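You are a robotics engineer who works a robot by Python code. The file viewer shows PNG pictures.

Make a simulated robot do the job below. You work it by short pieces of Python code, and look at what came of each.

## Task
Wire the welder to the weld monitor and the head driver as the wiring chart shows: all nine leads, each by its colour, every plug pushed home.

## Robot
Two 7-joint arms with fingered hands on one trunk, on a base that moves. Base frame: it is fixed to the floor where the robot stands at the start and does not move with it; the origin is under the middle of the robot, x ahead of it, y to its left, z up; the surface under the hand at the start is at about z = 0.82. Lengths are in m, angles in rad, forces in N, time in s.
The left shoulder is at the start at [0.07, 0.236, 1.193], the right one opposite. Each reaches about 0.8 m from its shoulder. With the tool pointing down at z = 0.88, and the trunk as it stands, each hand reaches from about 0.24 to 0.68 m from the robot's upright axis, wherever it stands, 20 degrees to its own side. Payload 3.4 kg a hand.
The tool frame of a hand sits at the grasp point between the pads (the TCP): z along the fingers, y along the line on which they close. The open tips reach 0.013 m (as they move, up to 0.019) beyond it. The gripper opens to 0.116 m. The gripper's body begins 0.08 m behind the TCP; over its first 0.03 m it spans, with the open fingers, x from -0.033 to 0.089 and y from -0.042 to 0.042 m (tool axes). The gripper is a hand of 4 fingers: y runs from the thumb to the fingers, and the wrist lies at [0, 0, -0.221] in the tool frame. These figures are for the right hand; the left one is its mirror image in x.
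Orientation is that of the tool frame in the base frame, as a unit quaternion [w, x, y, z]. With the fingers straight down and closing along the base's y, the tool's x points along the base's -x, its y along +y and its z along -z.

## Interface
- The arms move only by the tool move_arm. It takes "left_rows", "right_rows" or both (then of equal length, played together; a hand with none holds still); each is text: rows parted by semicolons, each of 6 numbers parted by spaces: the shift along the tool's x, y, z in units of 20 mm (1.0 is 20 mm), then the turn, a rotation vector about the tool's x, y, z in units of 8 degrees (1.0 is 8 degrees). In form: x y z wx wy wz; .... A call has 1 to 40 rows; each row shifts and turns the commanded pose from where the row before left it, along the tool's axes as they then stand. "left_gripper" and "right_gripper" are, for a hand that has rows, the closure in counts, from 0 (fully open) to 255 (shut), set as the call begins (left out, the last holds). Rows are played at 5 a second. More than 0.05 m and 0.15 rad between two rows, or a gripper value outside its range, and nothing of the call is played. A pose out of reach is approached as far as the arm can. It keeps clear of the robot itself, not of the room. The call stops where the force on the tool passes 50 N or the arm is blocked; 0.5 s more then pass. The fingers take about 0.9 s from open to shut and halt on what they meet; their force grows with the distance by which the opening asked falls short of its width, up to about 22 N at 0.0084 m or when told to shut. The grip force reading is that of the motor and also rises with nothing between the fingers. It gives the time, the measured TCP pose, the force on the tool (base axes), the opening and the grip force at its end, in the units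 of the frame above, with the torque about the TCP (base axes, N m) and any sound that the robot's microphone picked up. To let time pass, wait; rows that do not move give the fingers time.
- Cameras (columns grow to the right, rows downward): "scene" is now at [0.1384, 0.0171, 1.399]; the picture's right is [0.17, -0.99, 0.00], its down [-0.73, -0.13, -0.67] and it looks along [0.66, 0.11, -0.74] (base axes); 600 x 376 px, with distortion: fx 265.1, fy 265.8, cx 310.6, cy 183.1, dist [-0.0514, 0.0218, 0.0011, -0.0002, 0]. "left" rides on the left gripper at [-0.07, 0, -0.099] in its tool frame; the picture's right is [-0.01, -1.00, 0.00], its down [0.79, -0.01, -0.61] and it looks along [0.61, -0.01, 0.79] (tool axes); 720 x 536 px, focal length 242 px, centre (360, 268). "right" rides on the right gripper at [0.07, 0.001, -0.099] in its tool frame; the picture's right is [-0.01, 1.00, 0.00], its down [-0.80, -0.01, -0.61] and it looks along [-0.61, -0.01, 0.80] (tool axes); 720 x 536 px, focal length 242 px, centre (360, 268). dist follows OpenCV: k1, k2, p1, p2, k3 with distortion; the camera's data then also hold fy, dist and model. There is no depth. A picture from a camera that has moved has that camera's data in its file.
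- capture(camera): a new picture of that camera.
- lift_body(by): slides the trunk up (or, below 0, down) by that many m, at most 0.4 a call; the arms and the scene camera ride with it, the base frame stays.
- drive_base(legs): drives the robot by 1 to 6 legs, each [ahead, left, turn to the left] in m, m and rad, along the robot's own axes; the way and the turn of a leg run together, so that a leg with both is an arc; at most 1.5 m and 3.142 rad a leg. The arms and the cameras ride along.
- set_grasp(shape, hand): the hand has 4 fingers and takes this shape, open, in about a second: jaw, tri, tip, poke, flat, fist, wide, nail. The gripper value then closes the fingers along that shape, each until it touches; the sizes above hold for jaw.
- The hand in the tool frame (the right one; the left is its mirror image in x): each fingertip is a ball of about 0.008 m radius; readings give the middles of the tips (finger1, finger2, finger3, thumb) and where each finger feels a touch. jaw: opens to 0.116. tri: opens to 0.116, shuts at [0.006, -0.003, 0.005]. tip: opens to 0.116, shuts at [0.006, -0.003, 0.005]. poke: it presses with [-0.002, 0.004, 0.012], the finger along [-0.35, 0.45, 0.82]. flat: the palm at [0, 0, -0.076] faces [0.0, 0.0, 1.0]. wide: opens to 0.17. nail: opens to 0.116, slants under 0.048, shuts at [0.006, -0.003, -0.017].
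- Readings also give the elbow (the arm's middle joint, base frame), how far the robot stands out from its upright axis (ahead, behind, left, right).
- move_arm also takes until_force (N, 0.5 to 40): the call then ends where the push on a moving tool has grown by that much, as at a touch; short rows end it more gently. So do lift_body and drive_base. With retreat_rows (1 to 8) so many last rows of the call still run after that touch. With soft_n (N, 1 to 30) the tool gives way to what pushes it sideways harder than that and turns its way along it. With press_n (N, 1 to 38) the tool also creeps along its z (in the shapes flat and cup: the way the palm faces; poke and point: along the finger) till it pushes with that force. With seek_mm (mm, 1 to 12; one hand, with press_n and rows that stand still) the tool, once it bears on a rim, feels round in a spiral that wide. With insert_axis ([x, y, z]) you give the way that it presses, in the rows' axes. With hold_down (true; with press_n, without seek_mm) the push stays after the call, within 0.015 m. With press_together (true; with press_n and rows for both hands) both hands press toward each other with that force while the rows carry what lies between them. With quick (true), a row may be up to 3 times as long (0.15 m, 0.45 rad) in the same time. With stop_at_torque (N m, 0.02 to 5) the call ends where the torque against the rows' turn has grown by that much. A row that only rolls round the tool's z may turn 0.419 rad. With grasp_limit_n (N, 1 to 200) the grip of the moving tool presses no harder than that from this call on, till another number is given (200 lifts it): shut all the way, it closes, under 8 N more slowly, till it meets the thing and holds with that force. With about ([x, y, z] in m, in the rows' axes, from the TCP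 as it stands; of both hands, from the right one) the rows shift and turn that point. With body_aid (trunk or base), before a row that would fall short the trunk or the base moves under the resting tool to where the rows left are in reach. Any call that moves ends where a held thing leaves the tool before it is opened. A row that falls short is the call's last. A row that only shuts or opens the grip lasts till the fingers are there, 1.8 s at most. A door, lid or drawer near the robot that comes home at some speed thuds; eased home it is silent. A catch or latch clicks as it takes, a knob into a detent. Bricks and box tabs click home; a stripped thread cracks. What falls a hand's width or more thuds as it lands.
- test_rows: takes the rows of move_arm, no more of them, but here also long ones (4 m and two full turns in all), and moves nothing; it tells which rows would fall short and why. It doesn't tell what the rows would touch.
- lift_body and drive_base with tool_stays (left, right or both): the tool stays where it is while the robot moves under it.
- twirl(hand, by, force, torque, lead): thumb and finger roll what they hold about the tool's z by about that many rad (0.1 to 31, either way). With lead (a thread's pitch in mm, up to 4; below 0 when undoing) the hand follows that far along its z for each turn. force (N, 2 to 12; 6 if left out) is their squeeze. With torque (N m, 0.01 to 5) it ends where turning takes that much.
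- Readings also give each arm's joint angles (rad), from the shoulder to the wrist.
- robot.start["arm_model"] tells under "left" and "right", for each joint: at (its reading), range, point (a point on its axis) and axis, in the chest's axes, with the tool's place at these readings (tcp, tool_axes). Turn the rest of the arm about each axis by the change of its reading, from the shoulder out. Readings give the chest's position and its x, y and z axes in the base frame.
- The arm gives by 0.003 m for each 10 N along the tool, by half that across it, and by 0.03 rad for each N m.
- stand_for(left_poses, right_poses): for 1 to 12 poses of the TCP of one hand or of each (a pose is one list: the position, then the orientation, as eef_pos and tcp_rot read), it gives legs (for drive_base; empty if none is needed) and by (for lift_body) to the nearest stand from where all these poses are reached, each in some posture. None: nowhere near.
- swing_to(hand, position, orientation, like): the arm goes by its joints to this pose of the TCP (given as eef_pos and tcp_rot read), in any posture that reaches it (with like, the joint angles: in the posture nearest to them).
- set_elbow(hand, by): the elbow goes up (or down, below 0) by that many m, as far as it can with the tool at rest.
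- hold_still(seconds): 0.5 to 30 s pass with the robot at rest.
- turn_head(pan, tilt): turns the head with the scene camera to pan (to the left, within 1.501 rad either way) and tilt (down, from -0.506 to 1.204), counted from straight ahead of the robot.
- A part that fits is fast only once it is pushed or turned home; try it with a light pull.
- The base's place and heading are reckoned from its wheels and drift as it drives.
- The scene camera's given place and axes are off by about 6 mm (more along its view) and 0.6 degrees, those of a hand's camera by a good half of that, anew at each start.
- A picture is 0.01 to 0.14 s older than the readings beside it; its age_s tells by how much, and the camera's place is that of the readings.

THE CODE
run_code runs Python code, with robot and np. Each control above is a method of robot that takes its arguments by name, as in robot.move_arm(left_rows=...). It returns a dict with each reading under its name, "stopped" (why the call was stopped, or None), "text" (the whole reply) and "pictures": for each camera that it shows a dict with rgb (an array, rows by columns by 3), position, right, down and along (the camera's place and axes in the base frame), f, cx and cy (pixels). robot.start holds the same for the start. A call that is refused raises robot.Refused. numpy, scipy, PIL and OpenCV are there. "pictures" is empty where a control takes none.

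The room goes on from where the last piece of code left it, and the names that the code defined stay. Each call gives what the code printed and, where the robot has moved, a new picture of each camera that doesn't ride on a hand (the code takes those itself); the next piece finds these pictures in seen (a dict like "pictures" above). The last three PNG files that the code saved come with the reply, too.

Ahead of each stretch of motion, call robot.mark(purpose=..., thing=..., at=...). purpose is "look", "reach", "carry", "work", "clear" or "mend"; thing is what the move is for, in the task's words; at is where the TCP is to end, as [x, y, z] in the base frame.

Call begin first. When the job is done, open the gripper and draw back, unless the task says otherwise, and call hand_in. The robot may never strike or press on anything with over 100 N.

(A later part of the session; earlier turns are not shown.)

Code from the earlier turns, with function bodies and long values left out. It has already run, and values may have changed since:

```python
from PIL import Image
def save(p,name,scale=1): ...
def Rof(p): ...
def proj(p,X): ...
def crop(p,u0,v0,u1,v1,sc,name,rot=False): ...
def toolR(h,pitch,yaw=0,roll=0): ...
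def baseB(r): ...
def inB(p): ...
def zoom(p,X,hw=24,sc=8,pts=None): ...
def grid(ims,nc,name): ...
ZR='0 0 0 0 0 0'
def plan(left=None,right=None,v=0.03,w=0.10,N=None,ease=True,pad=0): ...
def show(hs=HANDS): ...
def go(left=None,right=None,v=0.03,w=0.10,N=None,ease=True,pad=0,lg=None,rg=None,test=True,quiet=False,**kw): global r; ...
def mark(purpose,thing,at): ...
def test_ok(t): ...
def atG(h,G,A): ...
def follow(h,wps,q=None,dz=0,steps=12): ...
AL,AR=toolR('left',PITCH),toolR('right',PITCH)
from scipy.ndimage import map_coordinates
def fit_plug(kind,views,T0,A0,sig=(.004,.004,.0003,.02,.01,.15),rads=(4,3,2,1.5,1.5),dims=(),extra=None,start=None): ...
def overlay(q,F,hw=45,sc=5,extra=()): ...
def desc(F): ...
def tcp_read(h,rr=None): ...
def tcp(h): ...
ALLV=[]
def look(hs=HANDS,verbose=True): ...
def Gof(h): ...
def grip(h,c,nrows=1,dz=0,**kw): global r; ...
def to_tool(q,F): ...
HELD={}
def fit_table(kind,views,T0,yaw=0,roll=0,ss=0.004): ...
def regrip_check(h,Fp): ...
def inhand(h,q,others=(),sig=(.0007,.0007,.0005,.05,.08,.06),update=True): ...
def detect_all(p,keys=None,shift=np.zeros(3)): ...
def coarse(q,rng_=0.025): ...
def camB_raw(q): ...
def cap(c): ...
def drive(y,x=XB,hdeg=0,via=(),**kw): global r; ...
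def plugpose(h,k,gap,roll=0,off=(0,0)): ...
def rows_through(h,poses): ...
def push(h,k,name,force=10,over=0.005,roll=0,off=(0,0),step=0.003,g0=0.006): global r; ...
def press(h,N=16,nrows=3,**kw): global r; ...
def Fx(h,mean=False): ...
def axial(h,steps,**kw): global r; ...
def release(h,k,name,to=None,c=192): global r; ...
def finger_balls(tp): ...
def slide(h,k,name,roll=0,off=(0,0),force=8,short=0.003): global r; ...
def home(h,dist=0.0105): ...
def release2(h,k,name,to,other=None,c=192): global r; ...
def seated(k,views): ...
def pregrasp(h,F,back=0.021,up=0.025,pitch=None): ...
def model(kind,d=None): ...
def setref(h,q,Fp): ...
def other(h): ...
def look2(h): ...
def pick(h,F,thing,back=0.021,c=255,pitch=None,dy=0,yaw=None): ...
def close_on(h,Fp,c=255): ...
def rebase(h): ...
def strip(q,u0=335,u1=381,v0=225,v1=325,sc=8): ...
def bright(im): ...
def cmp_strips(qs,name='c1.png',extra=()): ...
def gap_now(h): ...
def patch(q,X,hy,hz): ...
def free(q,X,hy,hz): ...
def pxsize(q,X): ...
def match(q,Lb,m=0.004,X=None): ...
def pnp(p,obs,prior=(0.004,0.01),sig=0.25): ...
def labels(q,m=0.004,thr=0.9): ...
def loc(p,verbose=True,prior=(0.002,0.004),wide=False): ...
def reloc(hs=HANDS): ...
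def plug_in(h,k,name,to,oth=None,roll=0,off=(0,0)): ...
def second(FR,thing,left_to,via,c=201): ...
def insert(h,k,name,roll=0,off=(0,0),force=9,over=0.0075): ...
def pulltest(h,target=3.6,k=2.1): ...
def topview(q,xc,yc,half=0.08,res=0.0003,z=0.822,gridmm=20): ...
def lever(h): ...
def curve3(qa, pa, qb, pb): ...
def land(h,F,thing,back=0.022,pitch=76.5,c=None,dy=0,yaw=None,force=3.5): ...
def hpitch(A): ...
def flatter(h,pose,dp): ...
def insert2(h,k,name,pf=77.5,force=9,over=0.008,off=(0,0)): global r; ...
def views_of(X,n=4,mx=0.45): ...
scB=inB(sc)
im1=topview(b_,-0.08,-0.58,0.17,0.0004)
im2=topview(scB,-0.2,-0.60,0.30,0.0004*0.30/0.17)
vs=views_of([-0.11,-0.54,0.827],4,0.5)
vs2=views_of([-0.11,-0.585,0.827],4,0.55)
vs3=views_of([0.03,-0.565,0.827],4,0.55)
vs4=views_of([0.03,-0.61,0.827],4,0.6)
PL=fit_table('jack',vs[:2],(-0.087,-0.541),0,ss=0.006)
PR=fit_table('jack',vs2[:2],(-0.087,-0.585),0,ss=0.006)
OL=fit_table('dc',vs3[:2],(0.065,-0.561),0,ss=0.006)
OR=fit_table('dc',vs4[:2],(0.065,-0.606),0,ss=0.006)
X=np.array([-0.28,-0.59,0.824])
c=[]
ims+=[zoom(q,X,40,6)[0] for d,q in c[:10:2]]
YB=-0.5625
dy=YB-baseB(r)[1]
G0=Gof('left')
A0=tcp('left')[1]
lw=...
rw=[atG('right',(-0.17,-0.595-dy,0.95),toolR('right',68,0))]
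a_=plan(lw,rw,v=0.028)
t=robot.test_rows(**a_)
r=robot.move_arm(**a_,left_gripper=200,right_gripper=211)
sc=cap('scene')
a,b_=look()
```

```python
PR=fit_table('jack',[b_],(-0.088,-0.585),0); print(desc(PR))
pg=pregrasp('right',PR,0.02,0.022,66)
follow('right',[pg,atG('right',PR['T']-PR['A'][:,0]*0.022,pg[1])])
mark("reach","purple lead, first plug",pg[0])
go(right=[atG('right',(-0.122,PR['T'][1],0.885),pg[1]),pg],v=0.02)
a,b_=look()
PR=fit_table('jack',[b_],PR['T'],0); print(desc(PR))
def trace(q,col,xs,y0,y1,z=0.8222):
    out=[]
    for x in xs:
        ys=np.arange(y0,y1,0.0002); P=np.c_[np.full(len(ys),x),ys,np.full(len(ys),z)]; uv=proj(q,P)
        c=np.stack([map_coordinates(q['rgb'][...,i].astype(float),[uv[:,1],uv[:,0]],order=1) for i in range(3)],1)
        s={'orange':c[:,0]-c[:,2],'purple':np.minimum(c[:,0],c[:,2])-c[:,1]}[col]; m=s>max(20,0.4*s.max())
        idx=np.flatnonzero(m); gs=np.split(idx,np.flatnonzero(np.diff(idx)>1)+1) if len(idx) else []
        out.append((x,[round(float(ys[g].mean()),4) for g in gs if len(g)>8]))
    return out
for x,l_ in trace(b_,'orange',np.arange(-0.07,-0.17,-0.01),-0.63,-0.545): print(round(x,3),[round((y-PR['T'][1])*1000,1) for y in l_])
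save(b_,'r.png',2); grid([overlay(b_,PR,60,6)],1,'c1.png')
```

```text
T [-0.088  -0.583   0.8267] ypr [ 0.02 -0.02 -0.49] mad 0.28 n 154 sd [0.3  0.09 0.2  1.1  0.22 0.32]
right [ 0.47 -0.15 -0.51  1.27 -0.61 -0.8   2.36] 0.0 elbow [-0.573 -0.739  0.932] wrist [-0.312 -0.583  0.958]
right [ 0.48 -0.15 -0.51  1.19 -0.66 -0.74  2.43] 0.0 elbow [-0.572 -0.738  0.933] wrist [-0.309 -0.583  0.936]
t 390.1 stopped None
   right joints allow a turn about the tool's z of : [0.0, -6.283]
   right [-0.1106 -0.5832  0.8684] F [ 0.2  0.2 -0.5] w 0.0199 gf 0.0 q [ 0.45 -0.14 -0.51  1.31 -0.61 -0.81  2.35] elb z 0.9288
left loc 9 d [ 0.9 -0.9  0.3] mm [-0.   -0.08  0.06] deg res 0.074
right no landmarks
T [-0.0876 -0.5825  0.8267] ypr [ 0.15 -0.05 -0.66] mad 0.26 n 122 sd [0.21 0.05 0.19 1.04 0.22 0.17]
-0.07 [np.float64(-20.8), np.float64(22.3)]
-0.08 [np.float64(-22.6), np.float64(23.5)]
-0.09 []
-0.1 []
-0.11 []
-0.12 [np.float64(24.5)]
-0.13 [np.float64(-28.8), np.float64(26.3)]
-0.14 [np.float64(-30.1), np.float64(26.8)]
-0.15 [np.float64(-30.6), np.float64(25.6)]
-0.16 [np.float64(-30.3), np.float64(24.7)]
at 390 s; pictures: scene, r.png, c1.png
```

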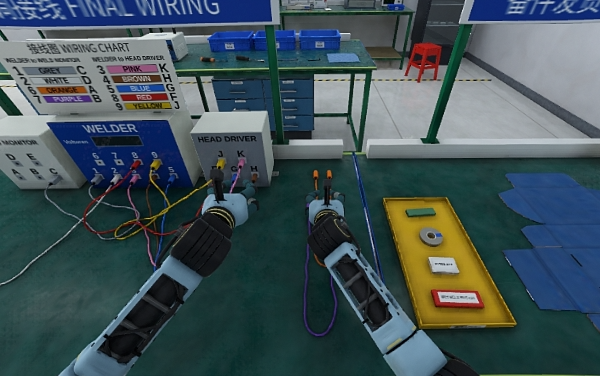

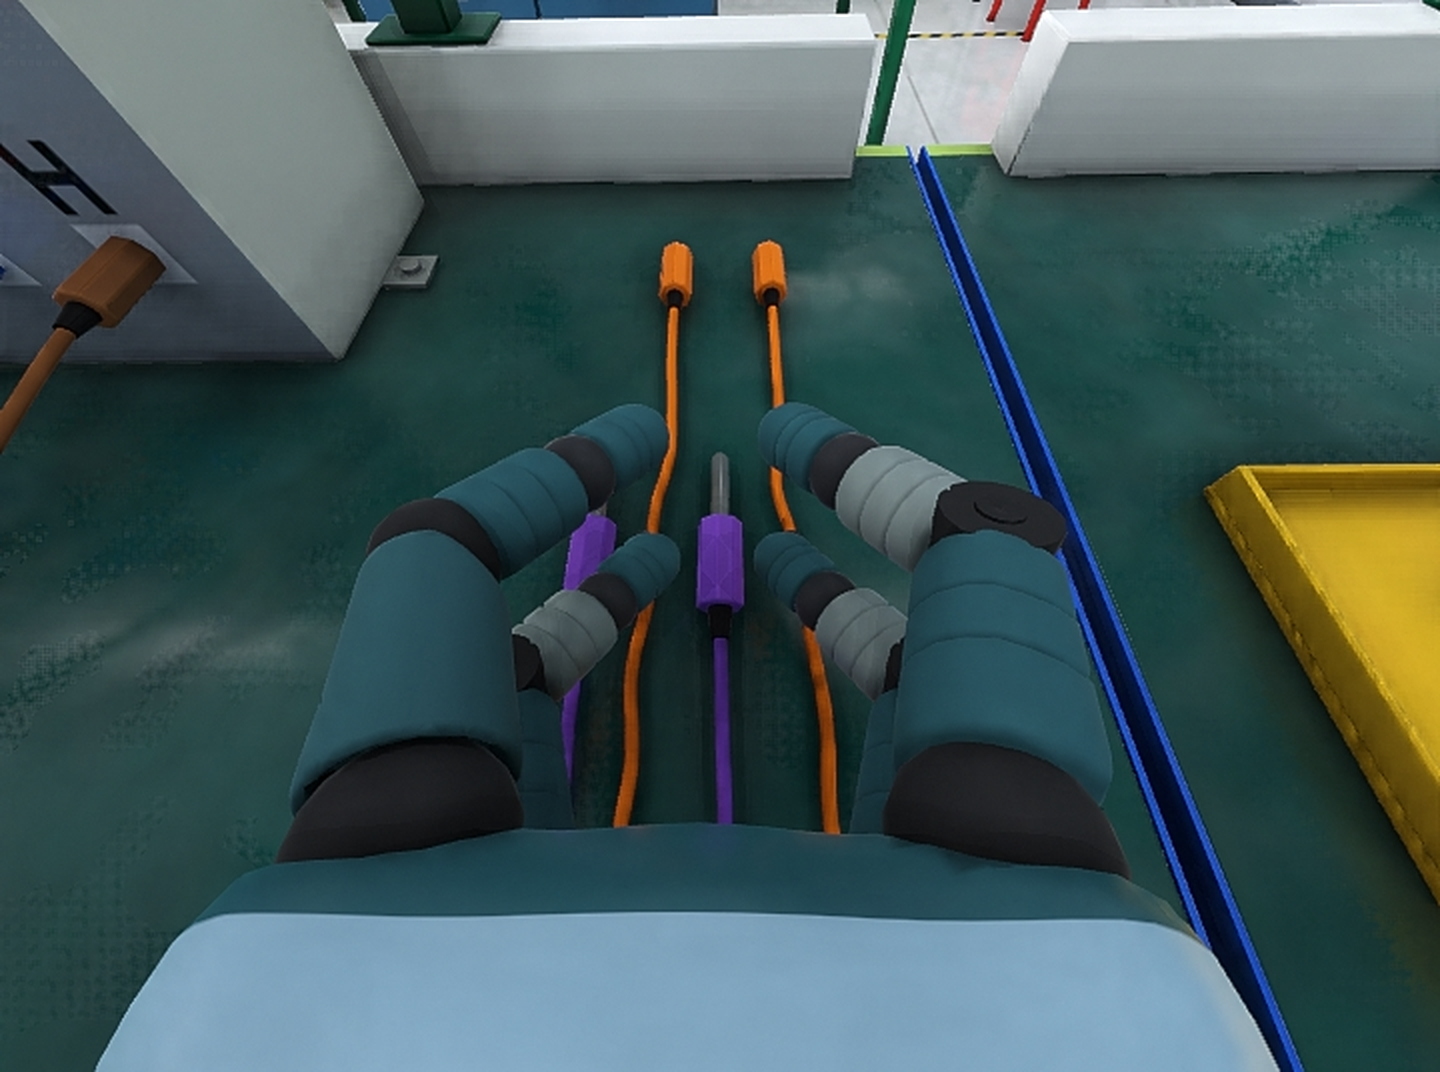

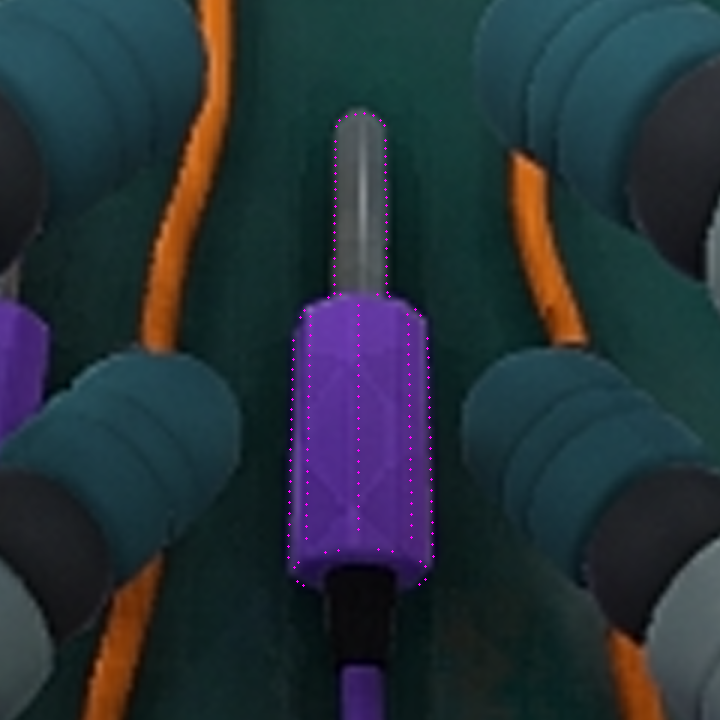

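```python
q,Fp,d=land('right',PR,'purple lead, first plug',back=0.022,pitch=66,dy=-0.0013)
Ff=fit_plug('jack',[q],Fp['T'],Fp['A'],sig=(.004,.004,.003,.3,.01,.1)); d2=Ff['A'].T@(Gof('right')-Ff['T']); print('free z',desc(Ff),d2*1000)
IM=[overlay(q,Fp,60,5)]
if abs(d[0]+0.022)<0.003 and abs(d[1])<0.003 and d[2]<0.0018:
    q,o,Fq=close_on('right',Fp); IM.append(overlay(q,Fq,60,5))
save(q,'r.png',2); grid(IM,2,'c1.png')
```

```text
t 392.0 stopped stopped in row 5 (right hand): the force on the tool changed by as much as was asked; the commanded pose now lies on the row's line, as far along as the tool got
   right joints allow a turn about the tool's z of : [0.0, -6.283]
   stopped in row 5 (right hand) : the force on the tool changed by as much as was asked; the commanded pose now lies on the row's line, as far along as the tool got
   right [-0.1055 -0.5826  0.8471] F [ 1.1 -0.3  1.6] w 0.02 gf 0.0 q [ 0.46 -0.15 -0.5   1.23 -0.64 -0.76  2.39] elb z 0.9284
grip point in plug frame [-19.5944   0.1915   1.0534] 0 T [-0.0892 -0.5829  0.8267] ypr [-0.19 -0.07 -3.98] mad 0.36 n 153 sd [0.21 0.05 0.19 0.91 0.21 0.16]
free z T [-0.0889 -0.5829  0.8262] ypr [ 0.12 -0.41 -9.51] mad 0.17 n 155 sd [0.42 0.08 0.61 0.95 0.44 0.16] [-19.8723   0.0864   1.7304]
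t 393.8 stopped None
   left_mean force : [0.07, 0.04, 0.13]
   right_mean force : [-0.11, 0.14, 0.95]
   right_touch : [None, [-0.0197, 0.0086, 0.0049], [-0.0199, -0.008, 0.0056], None]
   right joints allow a turn about the tool's z of : [0.0, -6.283]
   right [-0.1054 -0.5825  0.8475] F [1.3 0.4 1.2] w 0.0002 gf 22.6 q [ 0.46 -0.15 -0.5   1.23 -0.64 -0.76  2.39] elb z 0.9284
   tips [[0.0188, 0.0057, 0.0059], [-0.0185, 0.0122, 0.0048], [-0.0187, -0.012, 0.0043], [0.0189, -0.0042, 0.0054]]
ref T [-0.0895 -0.5829  0.8267] ypr [-0.31 -0.37 -8.62] mad 0.22 n 105 sd [0.25 0.07 0.23 1.35 0.55 0.34]
in tool [-12.9728  -0.9348  24.7638]
at 394 s; pictures: scene, r.png, c1.png
```

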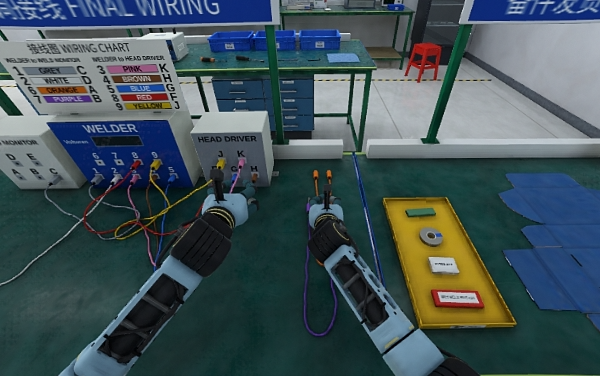

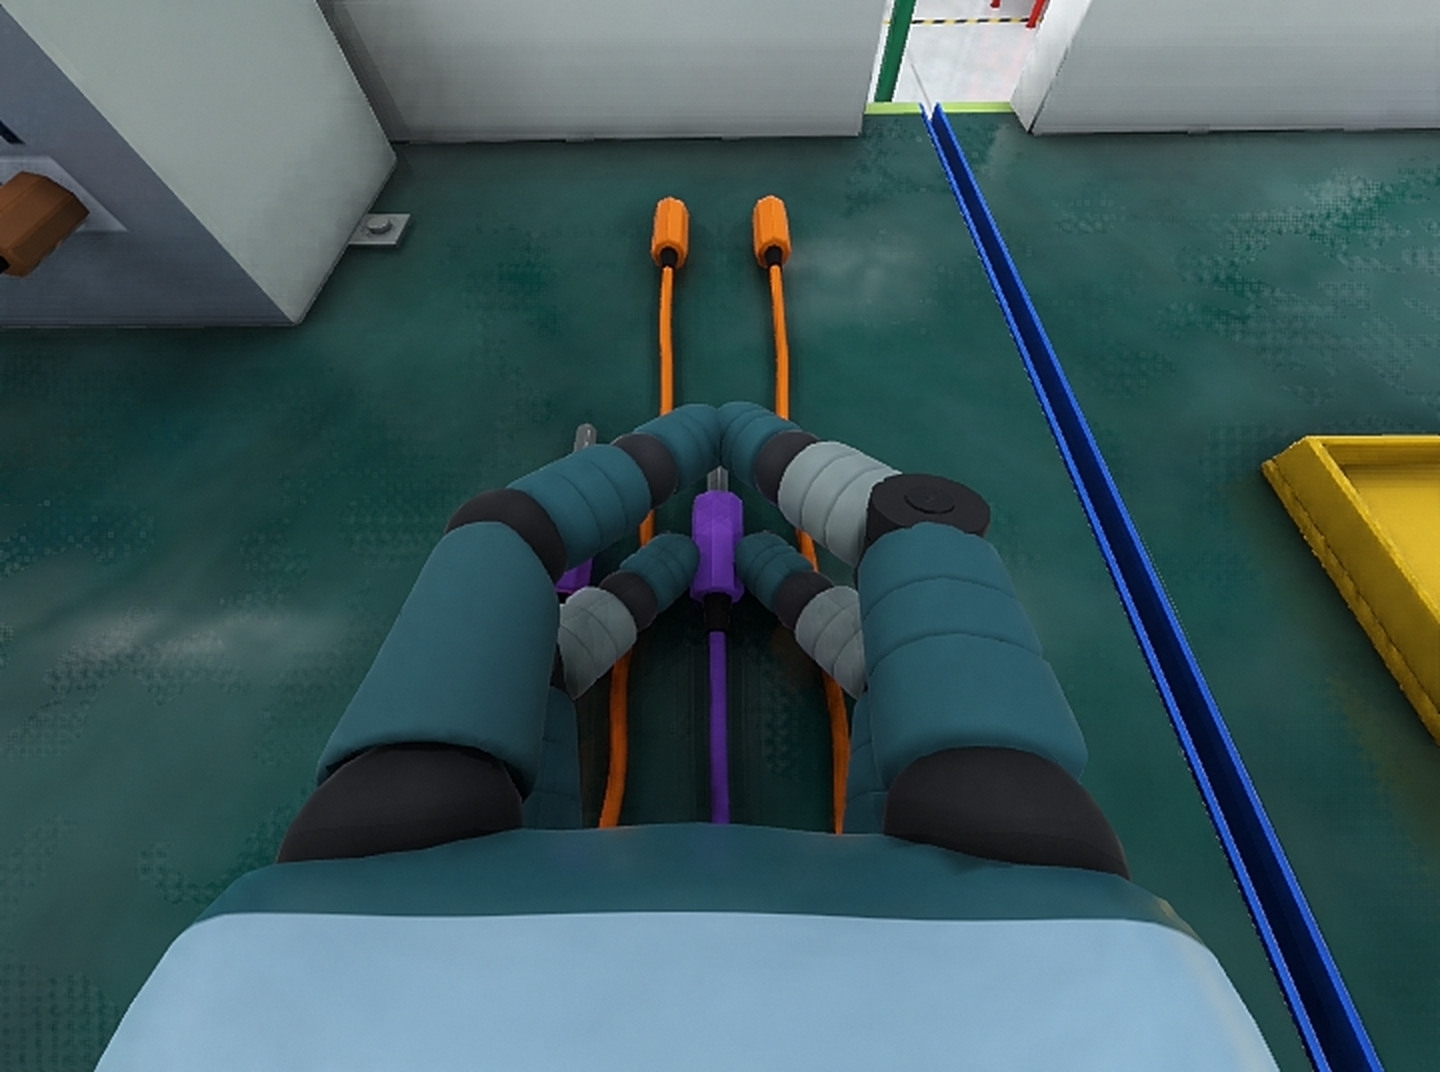

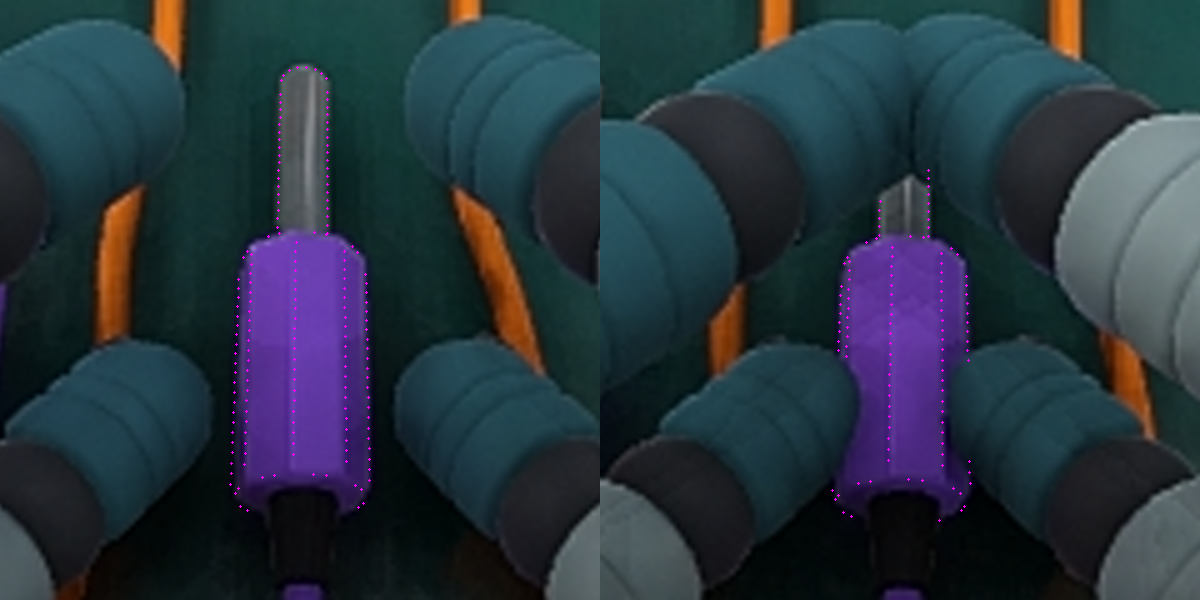

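```python
G0=Gof('right'); A0=tcp('right')[1]
rw=[atG('right',G0+[-0.002,0,0.04],A0),atG('right',(-0.15,-0.66,0.93),A0),atG('right',(-0.17,-0.715,0.96),toolR('right',70,0))]
PL=dict(PR); PL['T']=np.array([-0.0885,-0.5385,0.8267]); PL['A']=np.eye(3)
pg=pregrasp('left',PL,0.02,0.024,66)
lw=[atG('left',(-0.175,-0.42,0.94),toolR('left',68,0)),atG('left',(-0.13,-0.525,0.89),pg[1]),pg]
follow('right',rw); follow('left',lw+[atG('left',PL['T']-[0.022,0,0],pg[1])])
mark("reach","purple lead, second plug",pg[0])
go(lw,rw,v=0.018,lg=208)
a,b_=look()
PL=fit_table('jack',[a],PL['T'],0); print(desc(PL))
Fb=inhand('right',b_,[],sig=(.0005,.0005,.0003,.05,.03,.02))
for x,l_ in trace(a,'orange',np.arange(-0.07,-0.17,-0.01),-0.58,-0.53): print(round(x,3),[round((y-PL['T'][1])*1000,1) for y in l_])
save(a,'l.png',2); grid([overlay(a,PL,60,5),overlay(b_,Fb,60,5)],2,'c1.png')
```

```text
right [ 0.49 -0.16 -0.5   1.3  -0.57 -0.84  2.3 ] 0.0 elbow [-0.569 -0.737  0.936] wrist [-0.309 -0.583  0.979]
right [ 0.37  0.02 -0.43  1.77 -0.33 -1.06  2.07] 0.0 elbow [-0.595 -0.789  0.914] wrist [-0.349 -0.661  1.04 ]
right [ 0.28  0.15 -0.34  1.98 -0.22 -1.05  2.01] 0.0 elbow [-0.617 -0.827  0.906] wrist [-0.376 -0.715  1.055]
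left [ 0.42  0.38 -0.61  1.93 -0.19 -1.11  2.34] 0.0 elbow [-0.594 -0.235  0.933] wrist [-0.378 -0.42   1.042]
left [ 0.58  0.06 -0.75  1.46 -0.4  -1.02  2.47] 0.0 elbow [-0.553 -0.326  0.942] wrist [-0.329 -0.525  0.999]
left [ 0.61 -0.01 -0.77  1.24 -0.48 -0.9   2.58] 0.0 elbow [-0.547 -0.345  0.948] wrist [-0.313 -0.539  0.96 ]
left [ 0.61 -0.03 -0.78  1.15 -0.53 -0.83  2.64] 0.0 elbow [-0.548 -0.349  0.948] wrist [-0.31  -0.539  0.936]
t 397.7 stopped None
   right_touch : [None, [-0.0196, 0.0078, 0.0052], [-0.02, -0.0068, 0.0051], None]
   left joints allow a turn about the tool's z of : [6.283, -0.524]
   right joints allow a turn about the tool's z of : [0.698, -6.283]
   left [-0.1114 -0.5397  0.8712] F [-0.3 -0.1 -0.2] w 0.0223 gf 0.2 q [ 0.6  -0.01 -0.78  1.27 -0.49 -0.91  2.57] elb z 0.9454
   right [-0.1688 -0.7173  0.9801] F [ 0.2  0.  -0.3] w 0.0002 gf 21.7 q [ 0.26  0.16 -0.33  2.01 -0.22 -1.06  2.  ] elb z 0.9016
left no landmarks
right no landmarks
T [-0.0897 -0.5395  0.8267] ypr [ 0.59 -0.04 -0.08] mad 0.27 n 123 sd [0.21 0.06 0.2  1.06 0.22 0.19]
right tip [-124.1509 -715.7507  961.9307] shift in hand [-0.2  -0.21 -0.17] [-1.9  0.1  0.4] ypr [  0.07  -4.45 -10.48] mad 0.11 n 61
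-0.07 [np.float64(-23.6)]
-0.08 [np.float64(-22.2)]
-0.09 [np.float64(-21.7)]
-0.1 []
-0.11 []
-0.12 [np.float64(-21.4)]
-0.13 [np.float64(-19.5)]
-0.14 [np.float64(-18.3)]
-0.15 [np.float64(-19.0)]
-0.16 [np.float64(-20.0)]
at 398 s; pictures: scene, l.png, c1.png
```

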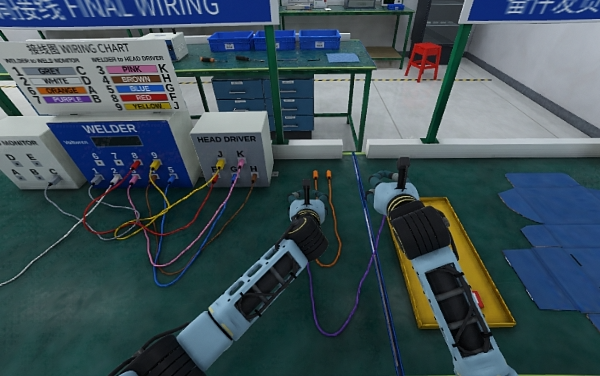

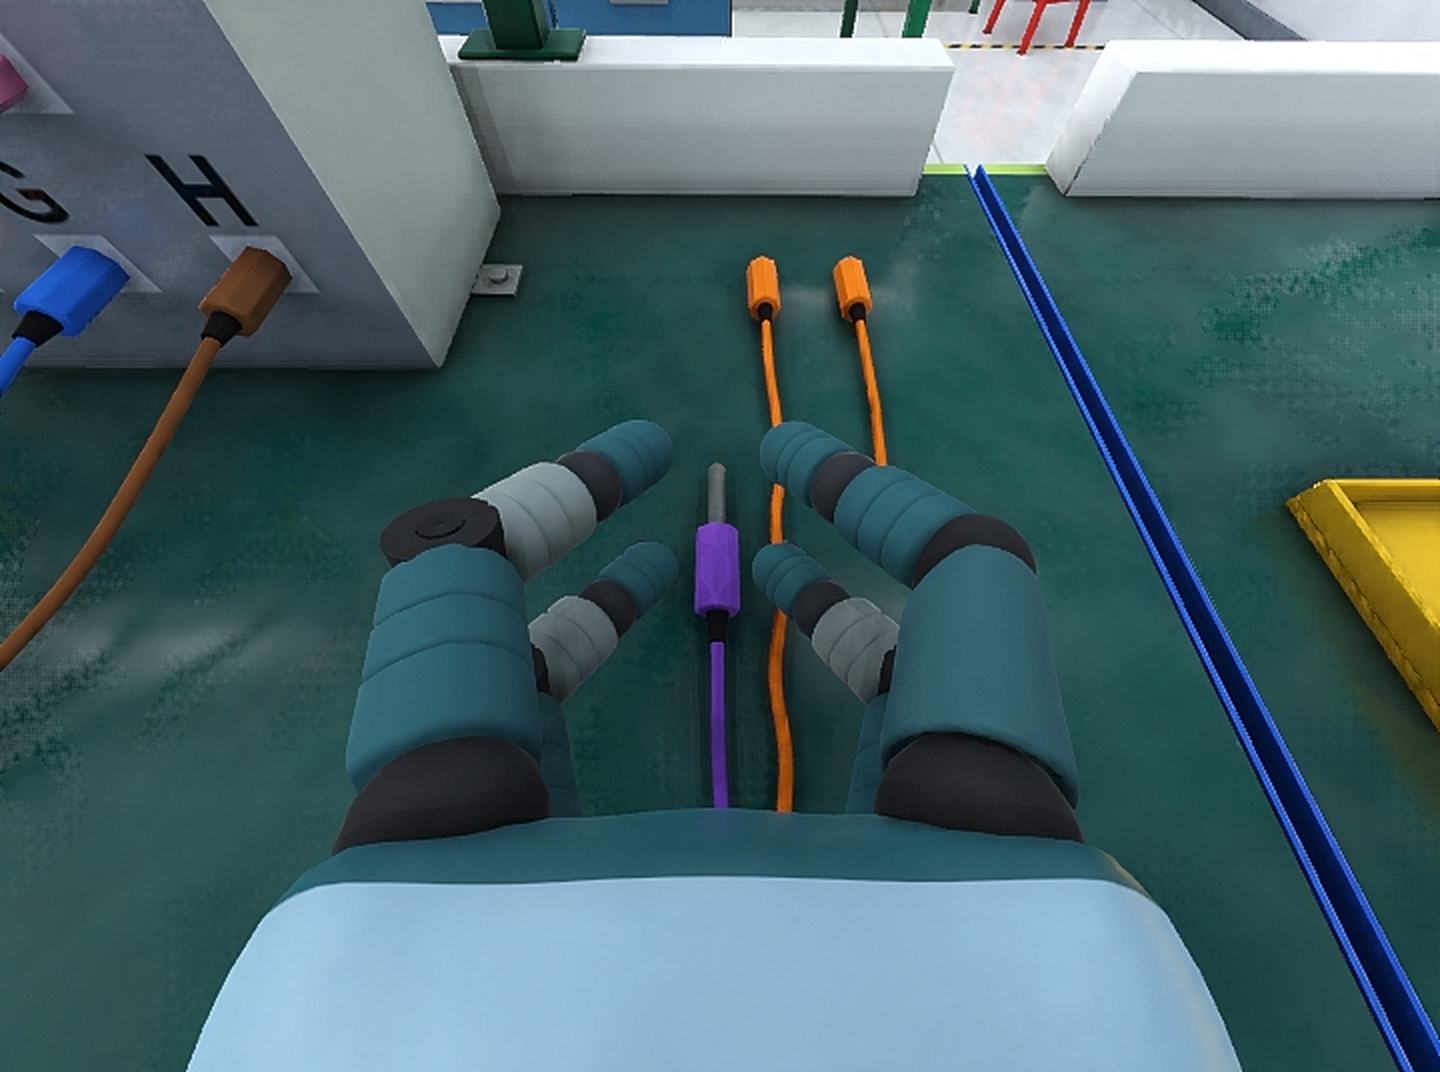

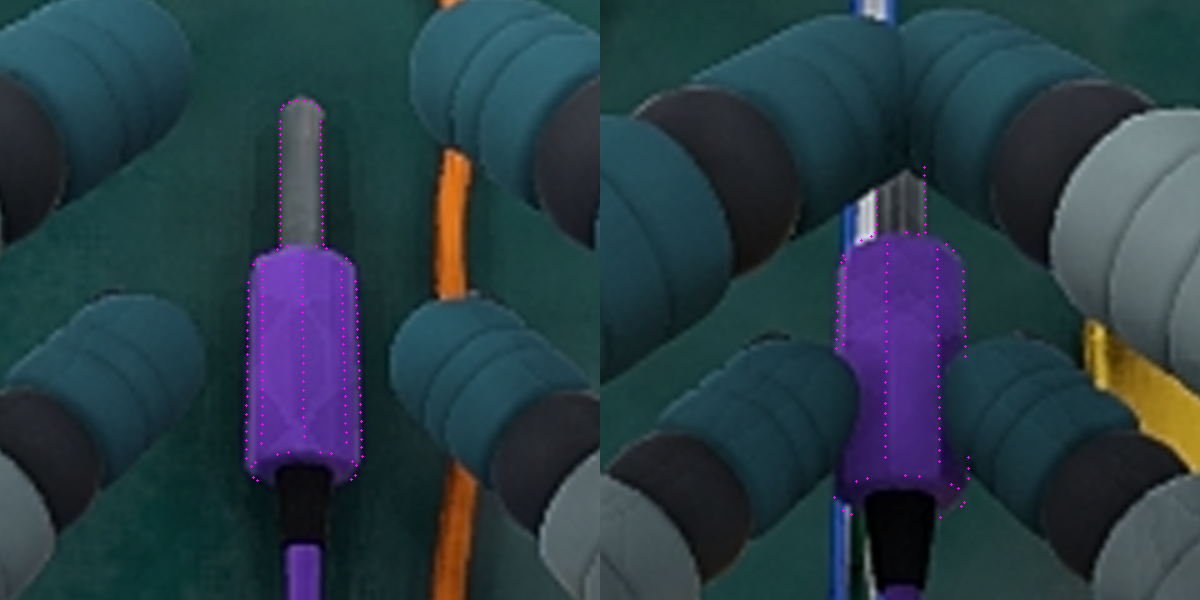

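```python
A=toolR('left',66,0); Gp=PL['T']-PL['A'][:,0]*0.0228; Gp[2]=0.8268
wp=[atG('left',Gp+[0,0.0015,0.013],A),atG('left',Gp+[0,0.0035,0.005],A),atG('left',Gp+[0,0.008,0.0035],A),atG('left',Gp+[0,0.009,0.0],A)]
mark("reach","purple lead, second plug",wp[-1][0])
T,A_=tcp('left'); mid=(0.5*(T+wp[0][0]),A)
r=robot.move_arm(left_rows='; '.join(rows_through('left',[mid]+wp)),until_force=3.5); show(['left'])
q,o=look2('left'); Fp=fit_table('jack',[q],PL['T']+[0,0.004,0],0); d=Fp['A'].T@(Gof('left')-Fp['T']); print(d*1000,desc(Fp))
Ff=fit_plug('jack',[q],Fp['T'],Fp['A'],sig=(.004,.004,.003,.3,.01,.1)); d2=Ff['A'].T@(Gof('left')-Ff['T']); print('free z',desc(Ff),d2*1000)
save(q,'l.png',2); grid([overlay(q,Fp,60,5),overlay(q,Ff,60,5)],2,'c1.png')
```

```text
t 399.9 stopped stopped in row 5 (left hand): the force on the tool changed by as much as was asked; the commanded pose now lies on the row's line, as far along as the tool got
   left_touch : [None, [0.0224, 0.0199, 0.0141], None, None]
   right_touch : [None, [-0.0197, 0.0095, 0.0048], [-0.0202, -0.007, 0.0051], None]
   left joints allow a turn about the tool's z of : [6.283, -0.524]
   stopped in row 5 (left hand) : the force on the tool changed by as much as was asked; the commanded pose now lies on the row's line, as far along as the tool got
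   left [-0.11   -0.532   0.8467] F [ 0.3 -1.   0.1] w 0.0226 gf 0.0 q [ 0.57  0.   -0.77  1.22 -0.52 -0.85  2.61] elb z 0.9409
[-24.1301   1.3604   0.7278] T [-0.089  -0.5338  0.8267] ypr [-0.88 -0.03 -3.07] mad 0.29 n 147 sd [0.21 0.05 0.19 0.89 0.21 0.17]
free z T [-0.0882 -0.5339  0.8254] ypr [-0.51 -0.29 -9.07] mad 0.13 n 150 sd [0.5  0.05 0.7  1.   0.45 0.15] [-24.9633   1.3364   2.2801]
at 400 s; pictures: scene, l.png, c1.png
```

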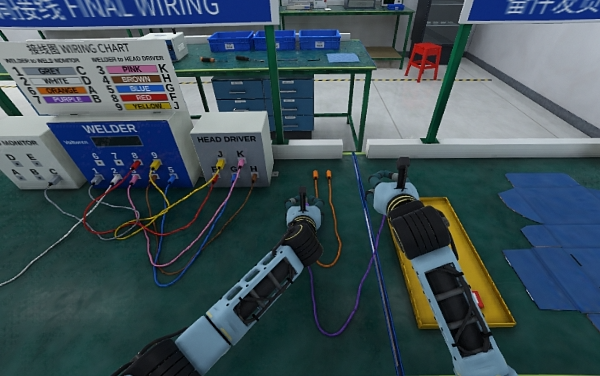

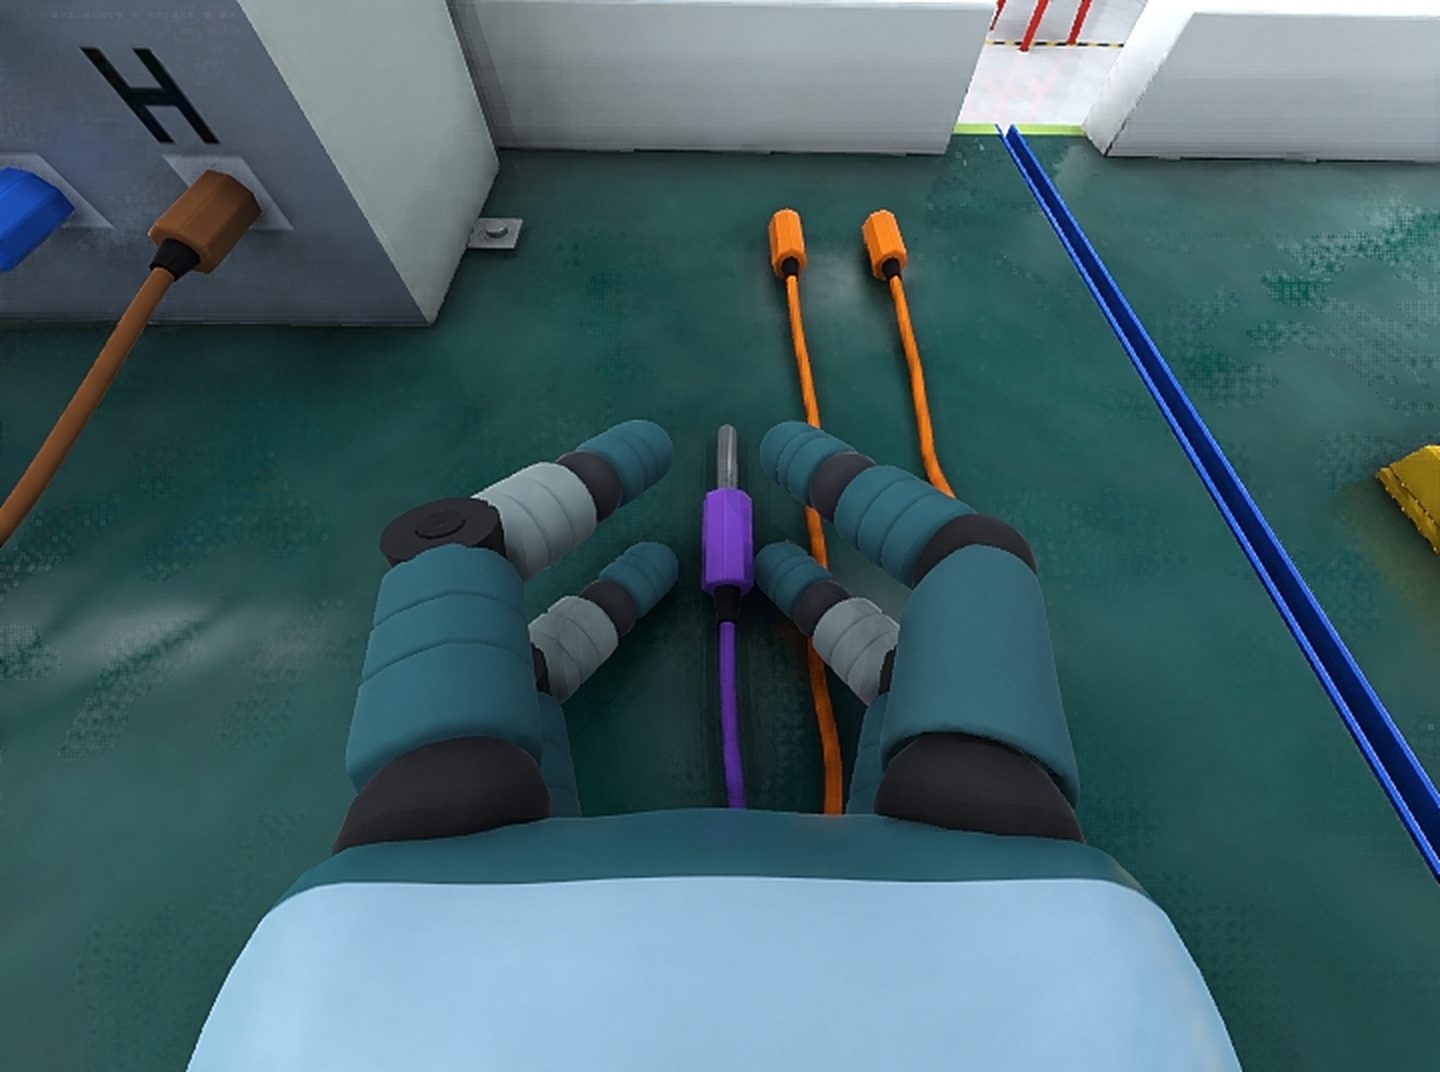

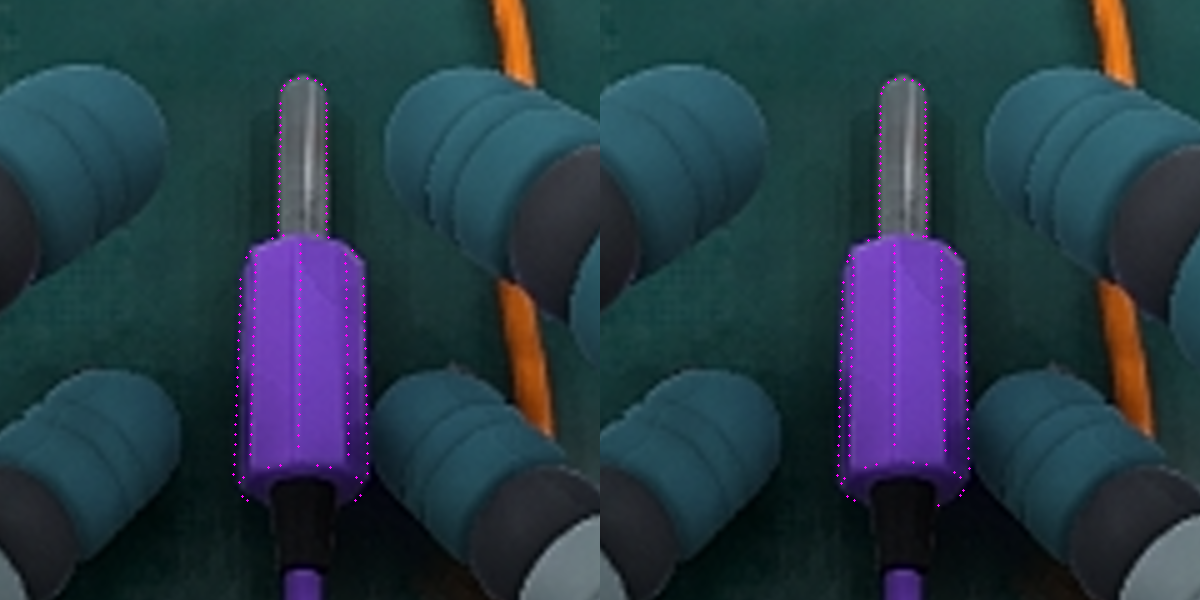

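```python
G0=Gof('left')
go([atG('left',G0+[0.0025,-0.0003,-0.0006],toolR('left',71,0))],N=2,ease=False,until_force=3.5)
q,o=look2('left'); Fp=fit_plug('jack',[q],Ff['T'],Ff['A'],sig=(.004,.004,.001,.3,.01,.1)); d=Fp['A'].T@(Gof('left')-Fp['T']); print(d*1000,desc(Fp))
assert abs(d[0]+0.022)<0.0035 and abs(d[1])<0.003
grip('left',255,3)
q,o=look2('left'); Fq=fit_plug('jack',[q],Fp['T'],Fp['A'],sig=(.002,.003,.0008,.3,.012,.1)); print('ref',desc(Fq),Fq['A'].T@(Gof('left')-Fq['T'])*1000)
HELD['left']=dict(kind='jack',ref=to_tool(q,Fq),cur=to_tool(q,Fq),q0=q,F0=Fq)
save(q,'l.png',2); grid([overlay(q,Fq,60,5)],1,'c1.png')
```

```text
t 400.8 stopped None
   left_touch : [None, [0.0243, 0.0199, 0.0117], None, None]
   right_touch : [None, [-0.0203, 0.0081, 0.005], [-0.02, -0.0069, 0.0049], None]
   left joints allow a turn about the tool's z of : [6.283, -0.349]
   left [-0.109  -0.5316  0.8474] F [ 0.1 -0.4  1.7] w 0.022 gf 0.0 q [ 0.55  0.   -0.78  1.2  -0.67 -0.79  2.73] elb z 0.9379
[-23.4108   0.7933   2.7132] T [-0.0871 -0.5327  0.8255] ypr [ 0.33 -0.59 -8.89] mad 0.18 n 150 sd [0.45 0.09 0.55 1.03 0.43 0.17]
t 402.8 stopped None
   left_mean force : [0.11, -0.02, 1.0]
   left_touch : [None, [0.0191, 0.0071, 0.0041], [0.0187, -0.0069, 0.0045], None]
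   right_mean force : [-0.13, -0.1, -0.19]
   right_touch : [None, [-0.0201, 0.0084, 0.0046], [-0.0198, -0.0071, 0.0054], None]
   left joints allow a turn about the tool's z of : [6.283, -0.349]
   left [-0.1088 -0.5317  0.8471] F [ 0.1 -0.4  1.2] w 0.0026 gf 22.0 q [ 0.55  0.   -0.78  1.2  -0.67 -0.78  2.74] elb z 0.9379
   tips [[-0.0191, 0.0049, 0.0033], [0.0187, 0.0112, 0.0032], [0.0192, -0.0124, 0.0042], [-0.019, -0.003, 0.0024]]
ref T [-0.0882 -0.5289  0.8252] ypr [  1.39  -0.57 -10.79] mad 0.18 n 57 sd [0.43 0.18 0.62 1.54 0.65 0.71] [-22.2229  -2.6433   2.0597]
at 403 s; pictures: scene, l.png, c1.png
```

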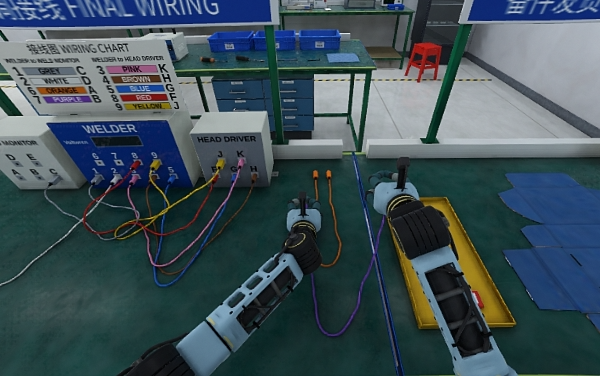

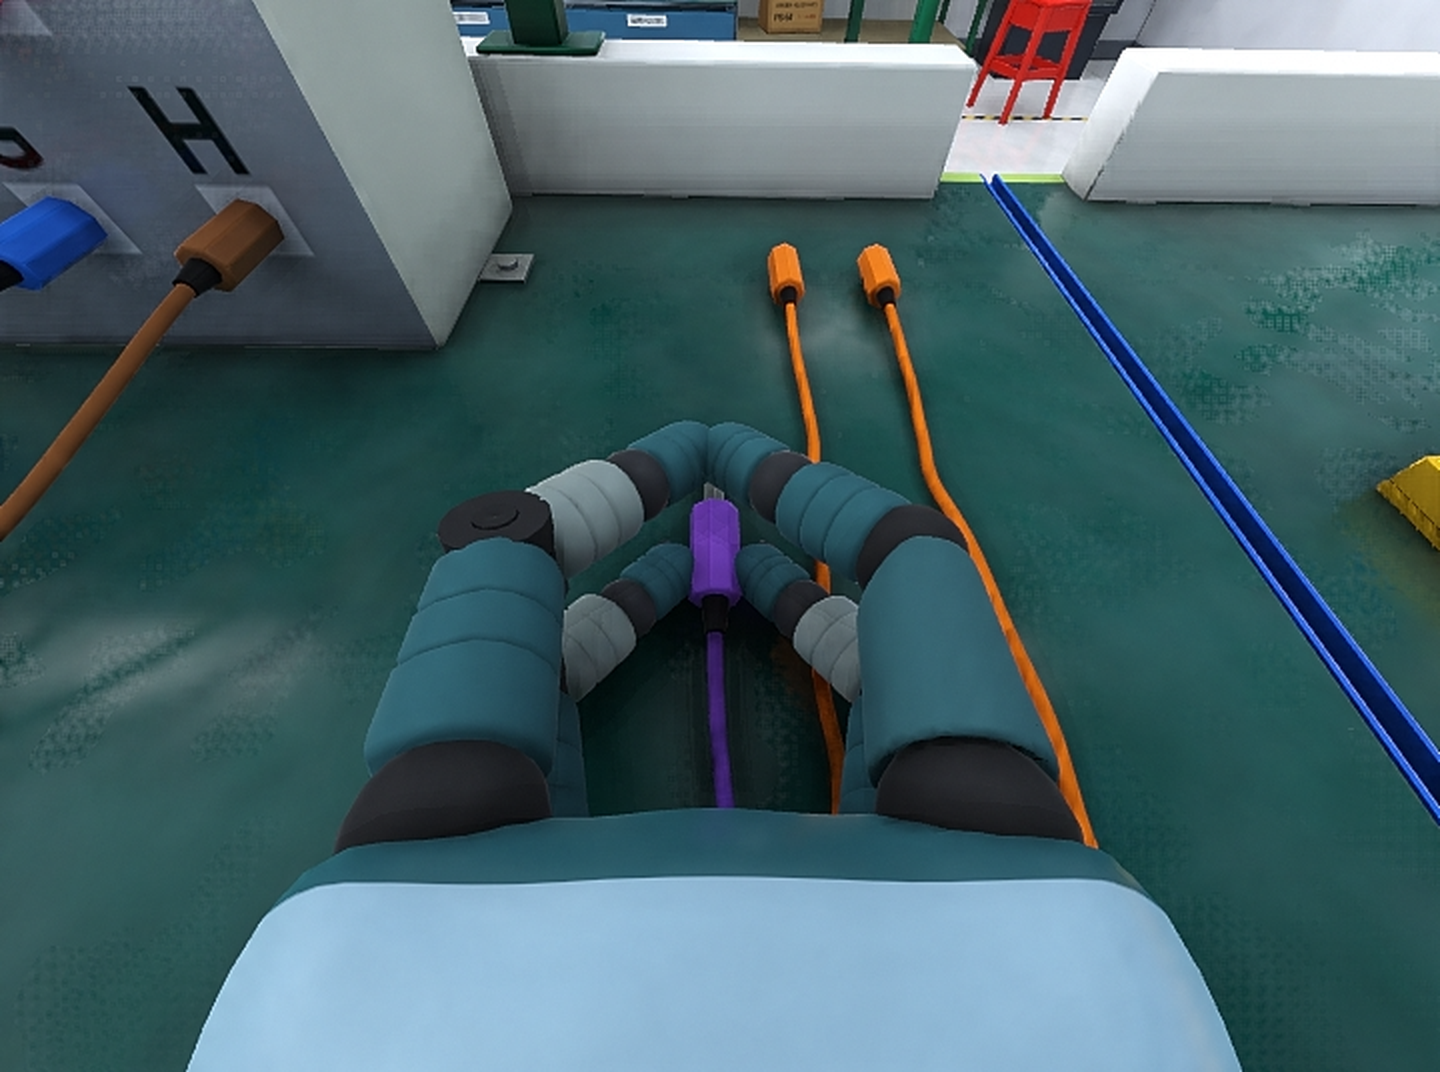

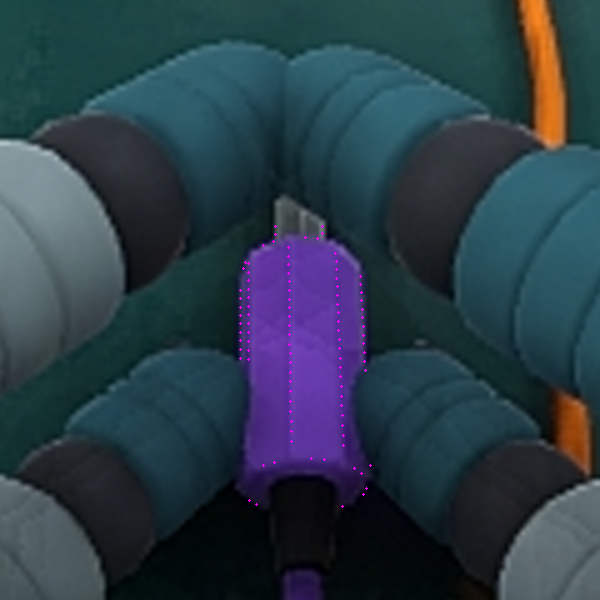

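```python
yb=baseB(r)[1]; G0=Gof('left'); A0=tcp('left')[1]
lw=[atG('left',G0+[-0.002,0.002,0.04],A0),atG('left',(-0.17,yb+0.10,1.0),AL),atG('left',(-0.22,yb+0.14,1.17),AL)]
rw=[atG('right',(-0.19,yb-0.15,1.03),AR),atG('right',(-0.22,yb-0.14,1.17),AR)]
follow('left',lw); follow('right',rw)
mark("carry","purple lead to sockets B and 7",lw[-1][0])
go(lw,rw,v=0.028)
sc=cap('scene'); crop(sc,150,60,470,376,3,'c1.png')
a,b_=look(); save(a,'l.png',1.5)
```

```text
left [ 0.57  0.02 -0.76  1.31 -0.56 -0.87  2.61] 0.0 elbow [-0.554 -0.336  0.941] wrist [-0.32 -0.53  0.96]
left [ 0.5   0.27 -0.65  1.95 -0.32 -1.16  2.34] 0.0 elbow [-0.572 -0.265  0.936] wrist [-0.384 -0.458  1.077]
left [ 0.81  0.25 -0.46  2.2  -0.01 -1.64  2.09] 0.0 elbow [-0.509 -0.266  0.994] wrist [-0.434 -0.418  1.247]
right [ 0.32  0.13 -0.35  2.13 -0.25 -1.17  1.97] 0.0 elbow [-0.606 -0.82   0.908] wrist [-0.404 -0.708  1.107]
right [ 0.7   0.   -0.34  2.21 -0.19 -1.63  1.84] 0.0 elbow [-0.52  -0.785  0.968] wrist [-0.434 -0.698  1.247]
t 406.6 stopped None
   left_touch : [None, [0.0182, 0.0073, 0.0036], [0.0197, -0.0068, 0.0043], None]
   right_touch : [None, [-0.02, 0.0078, 0.0045], [-0.0203, -0.0066, 0.0047], None]
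   left joints allow a turn about the tool's z of : [6.283, -1.396]
   right joints allow a turn about the tool's z of : [0.698, -6.283]
   left [-0.2206 -0.4166  1.191 ] F [ 0.4  1.1 -0.5] w 0.0026 gf 22.1 q [ 0.8   0.24 -0.46  2.22 -0.03 -1.65  2.08] elb z 0.9882
   right [-0.2187 -0.6972  1.1915] F [-0.2  0.1  0. ] w 0.0002 gf 21.9 q [ 0.7   0.   -0.33  2.23 -0.2  -1.64  1.83] elb z 0.9662
left loc 2 d [0.9 0.6 0.7] mm [ 0.03 -0.12 -0.05] deg res 0.014
right no landmarks
at 408 s; pictures: scene, c1.png, l.png
```

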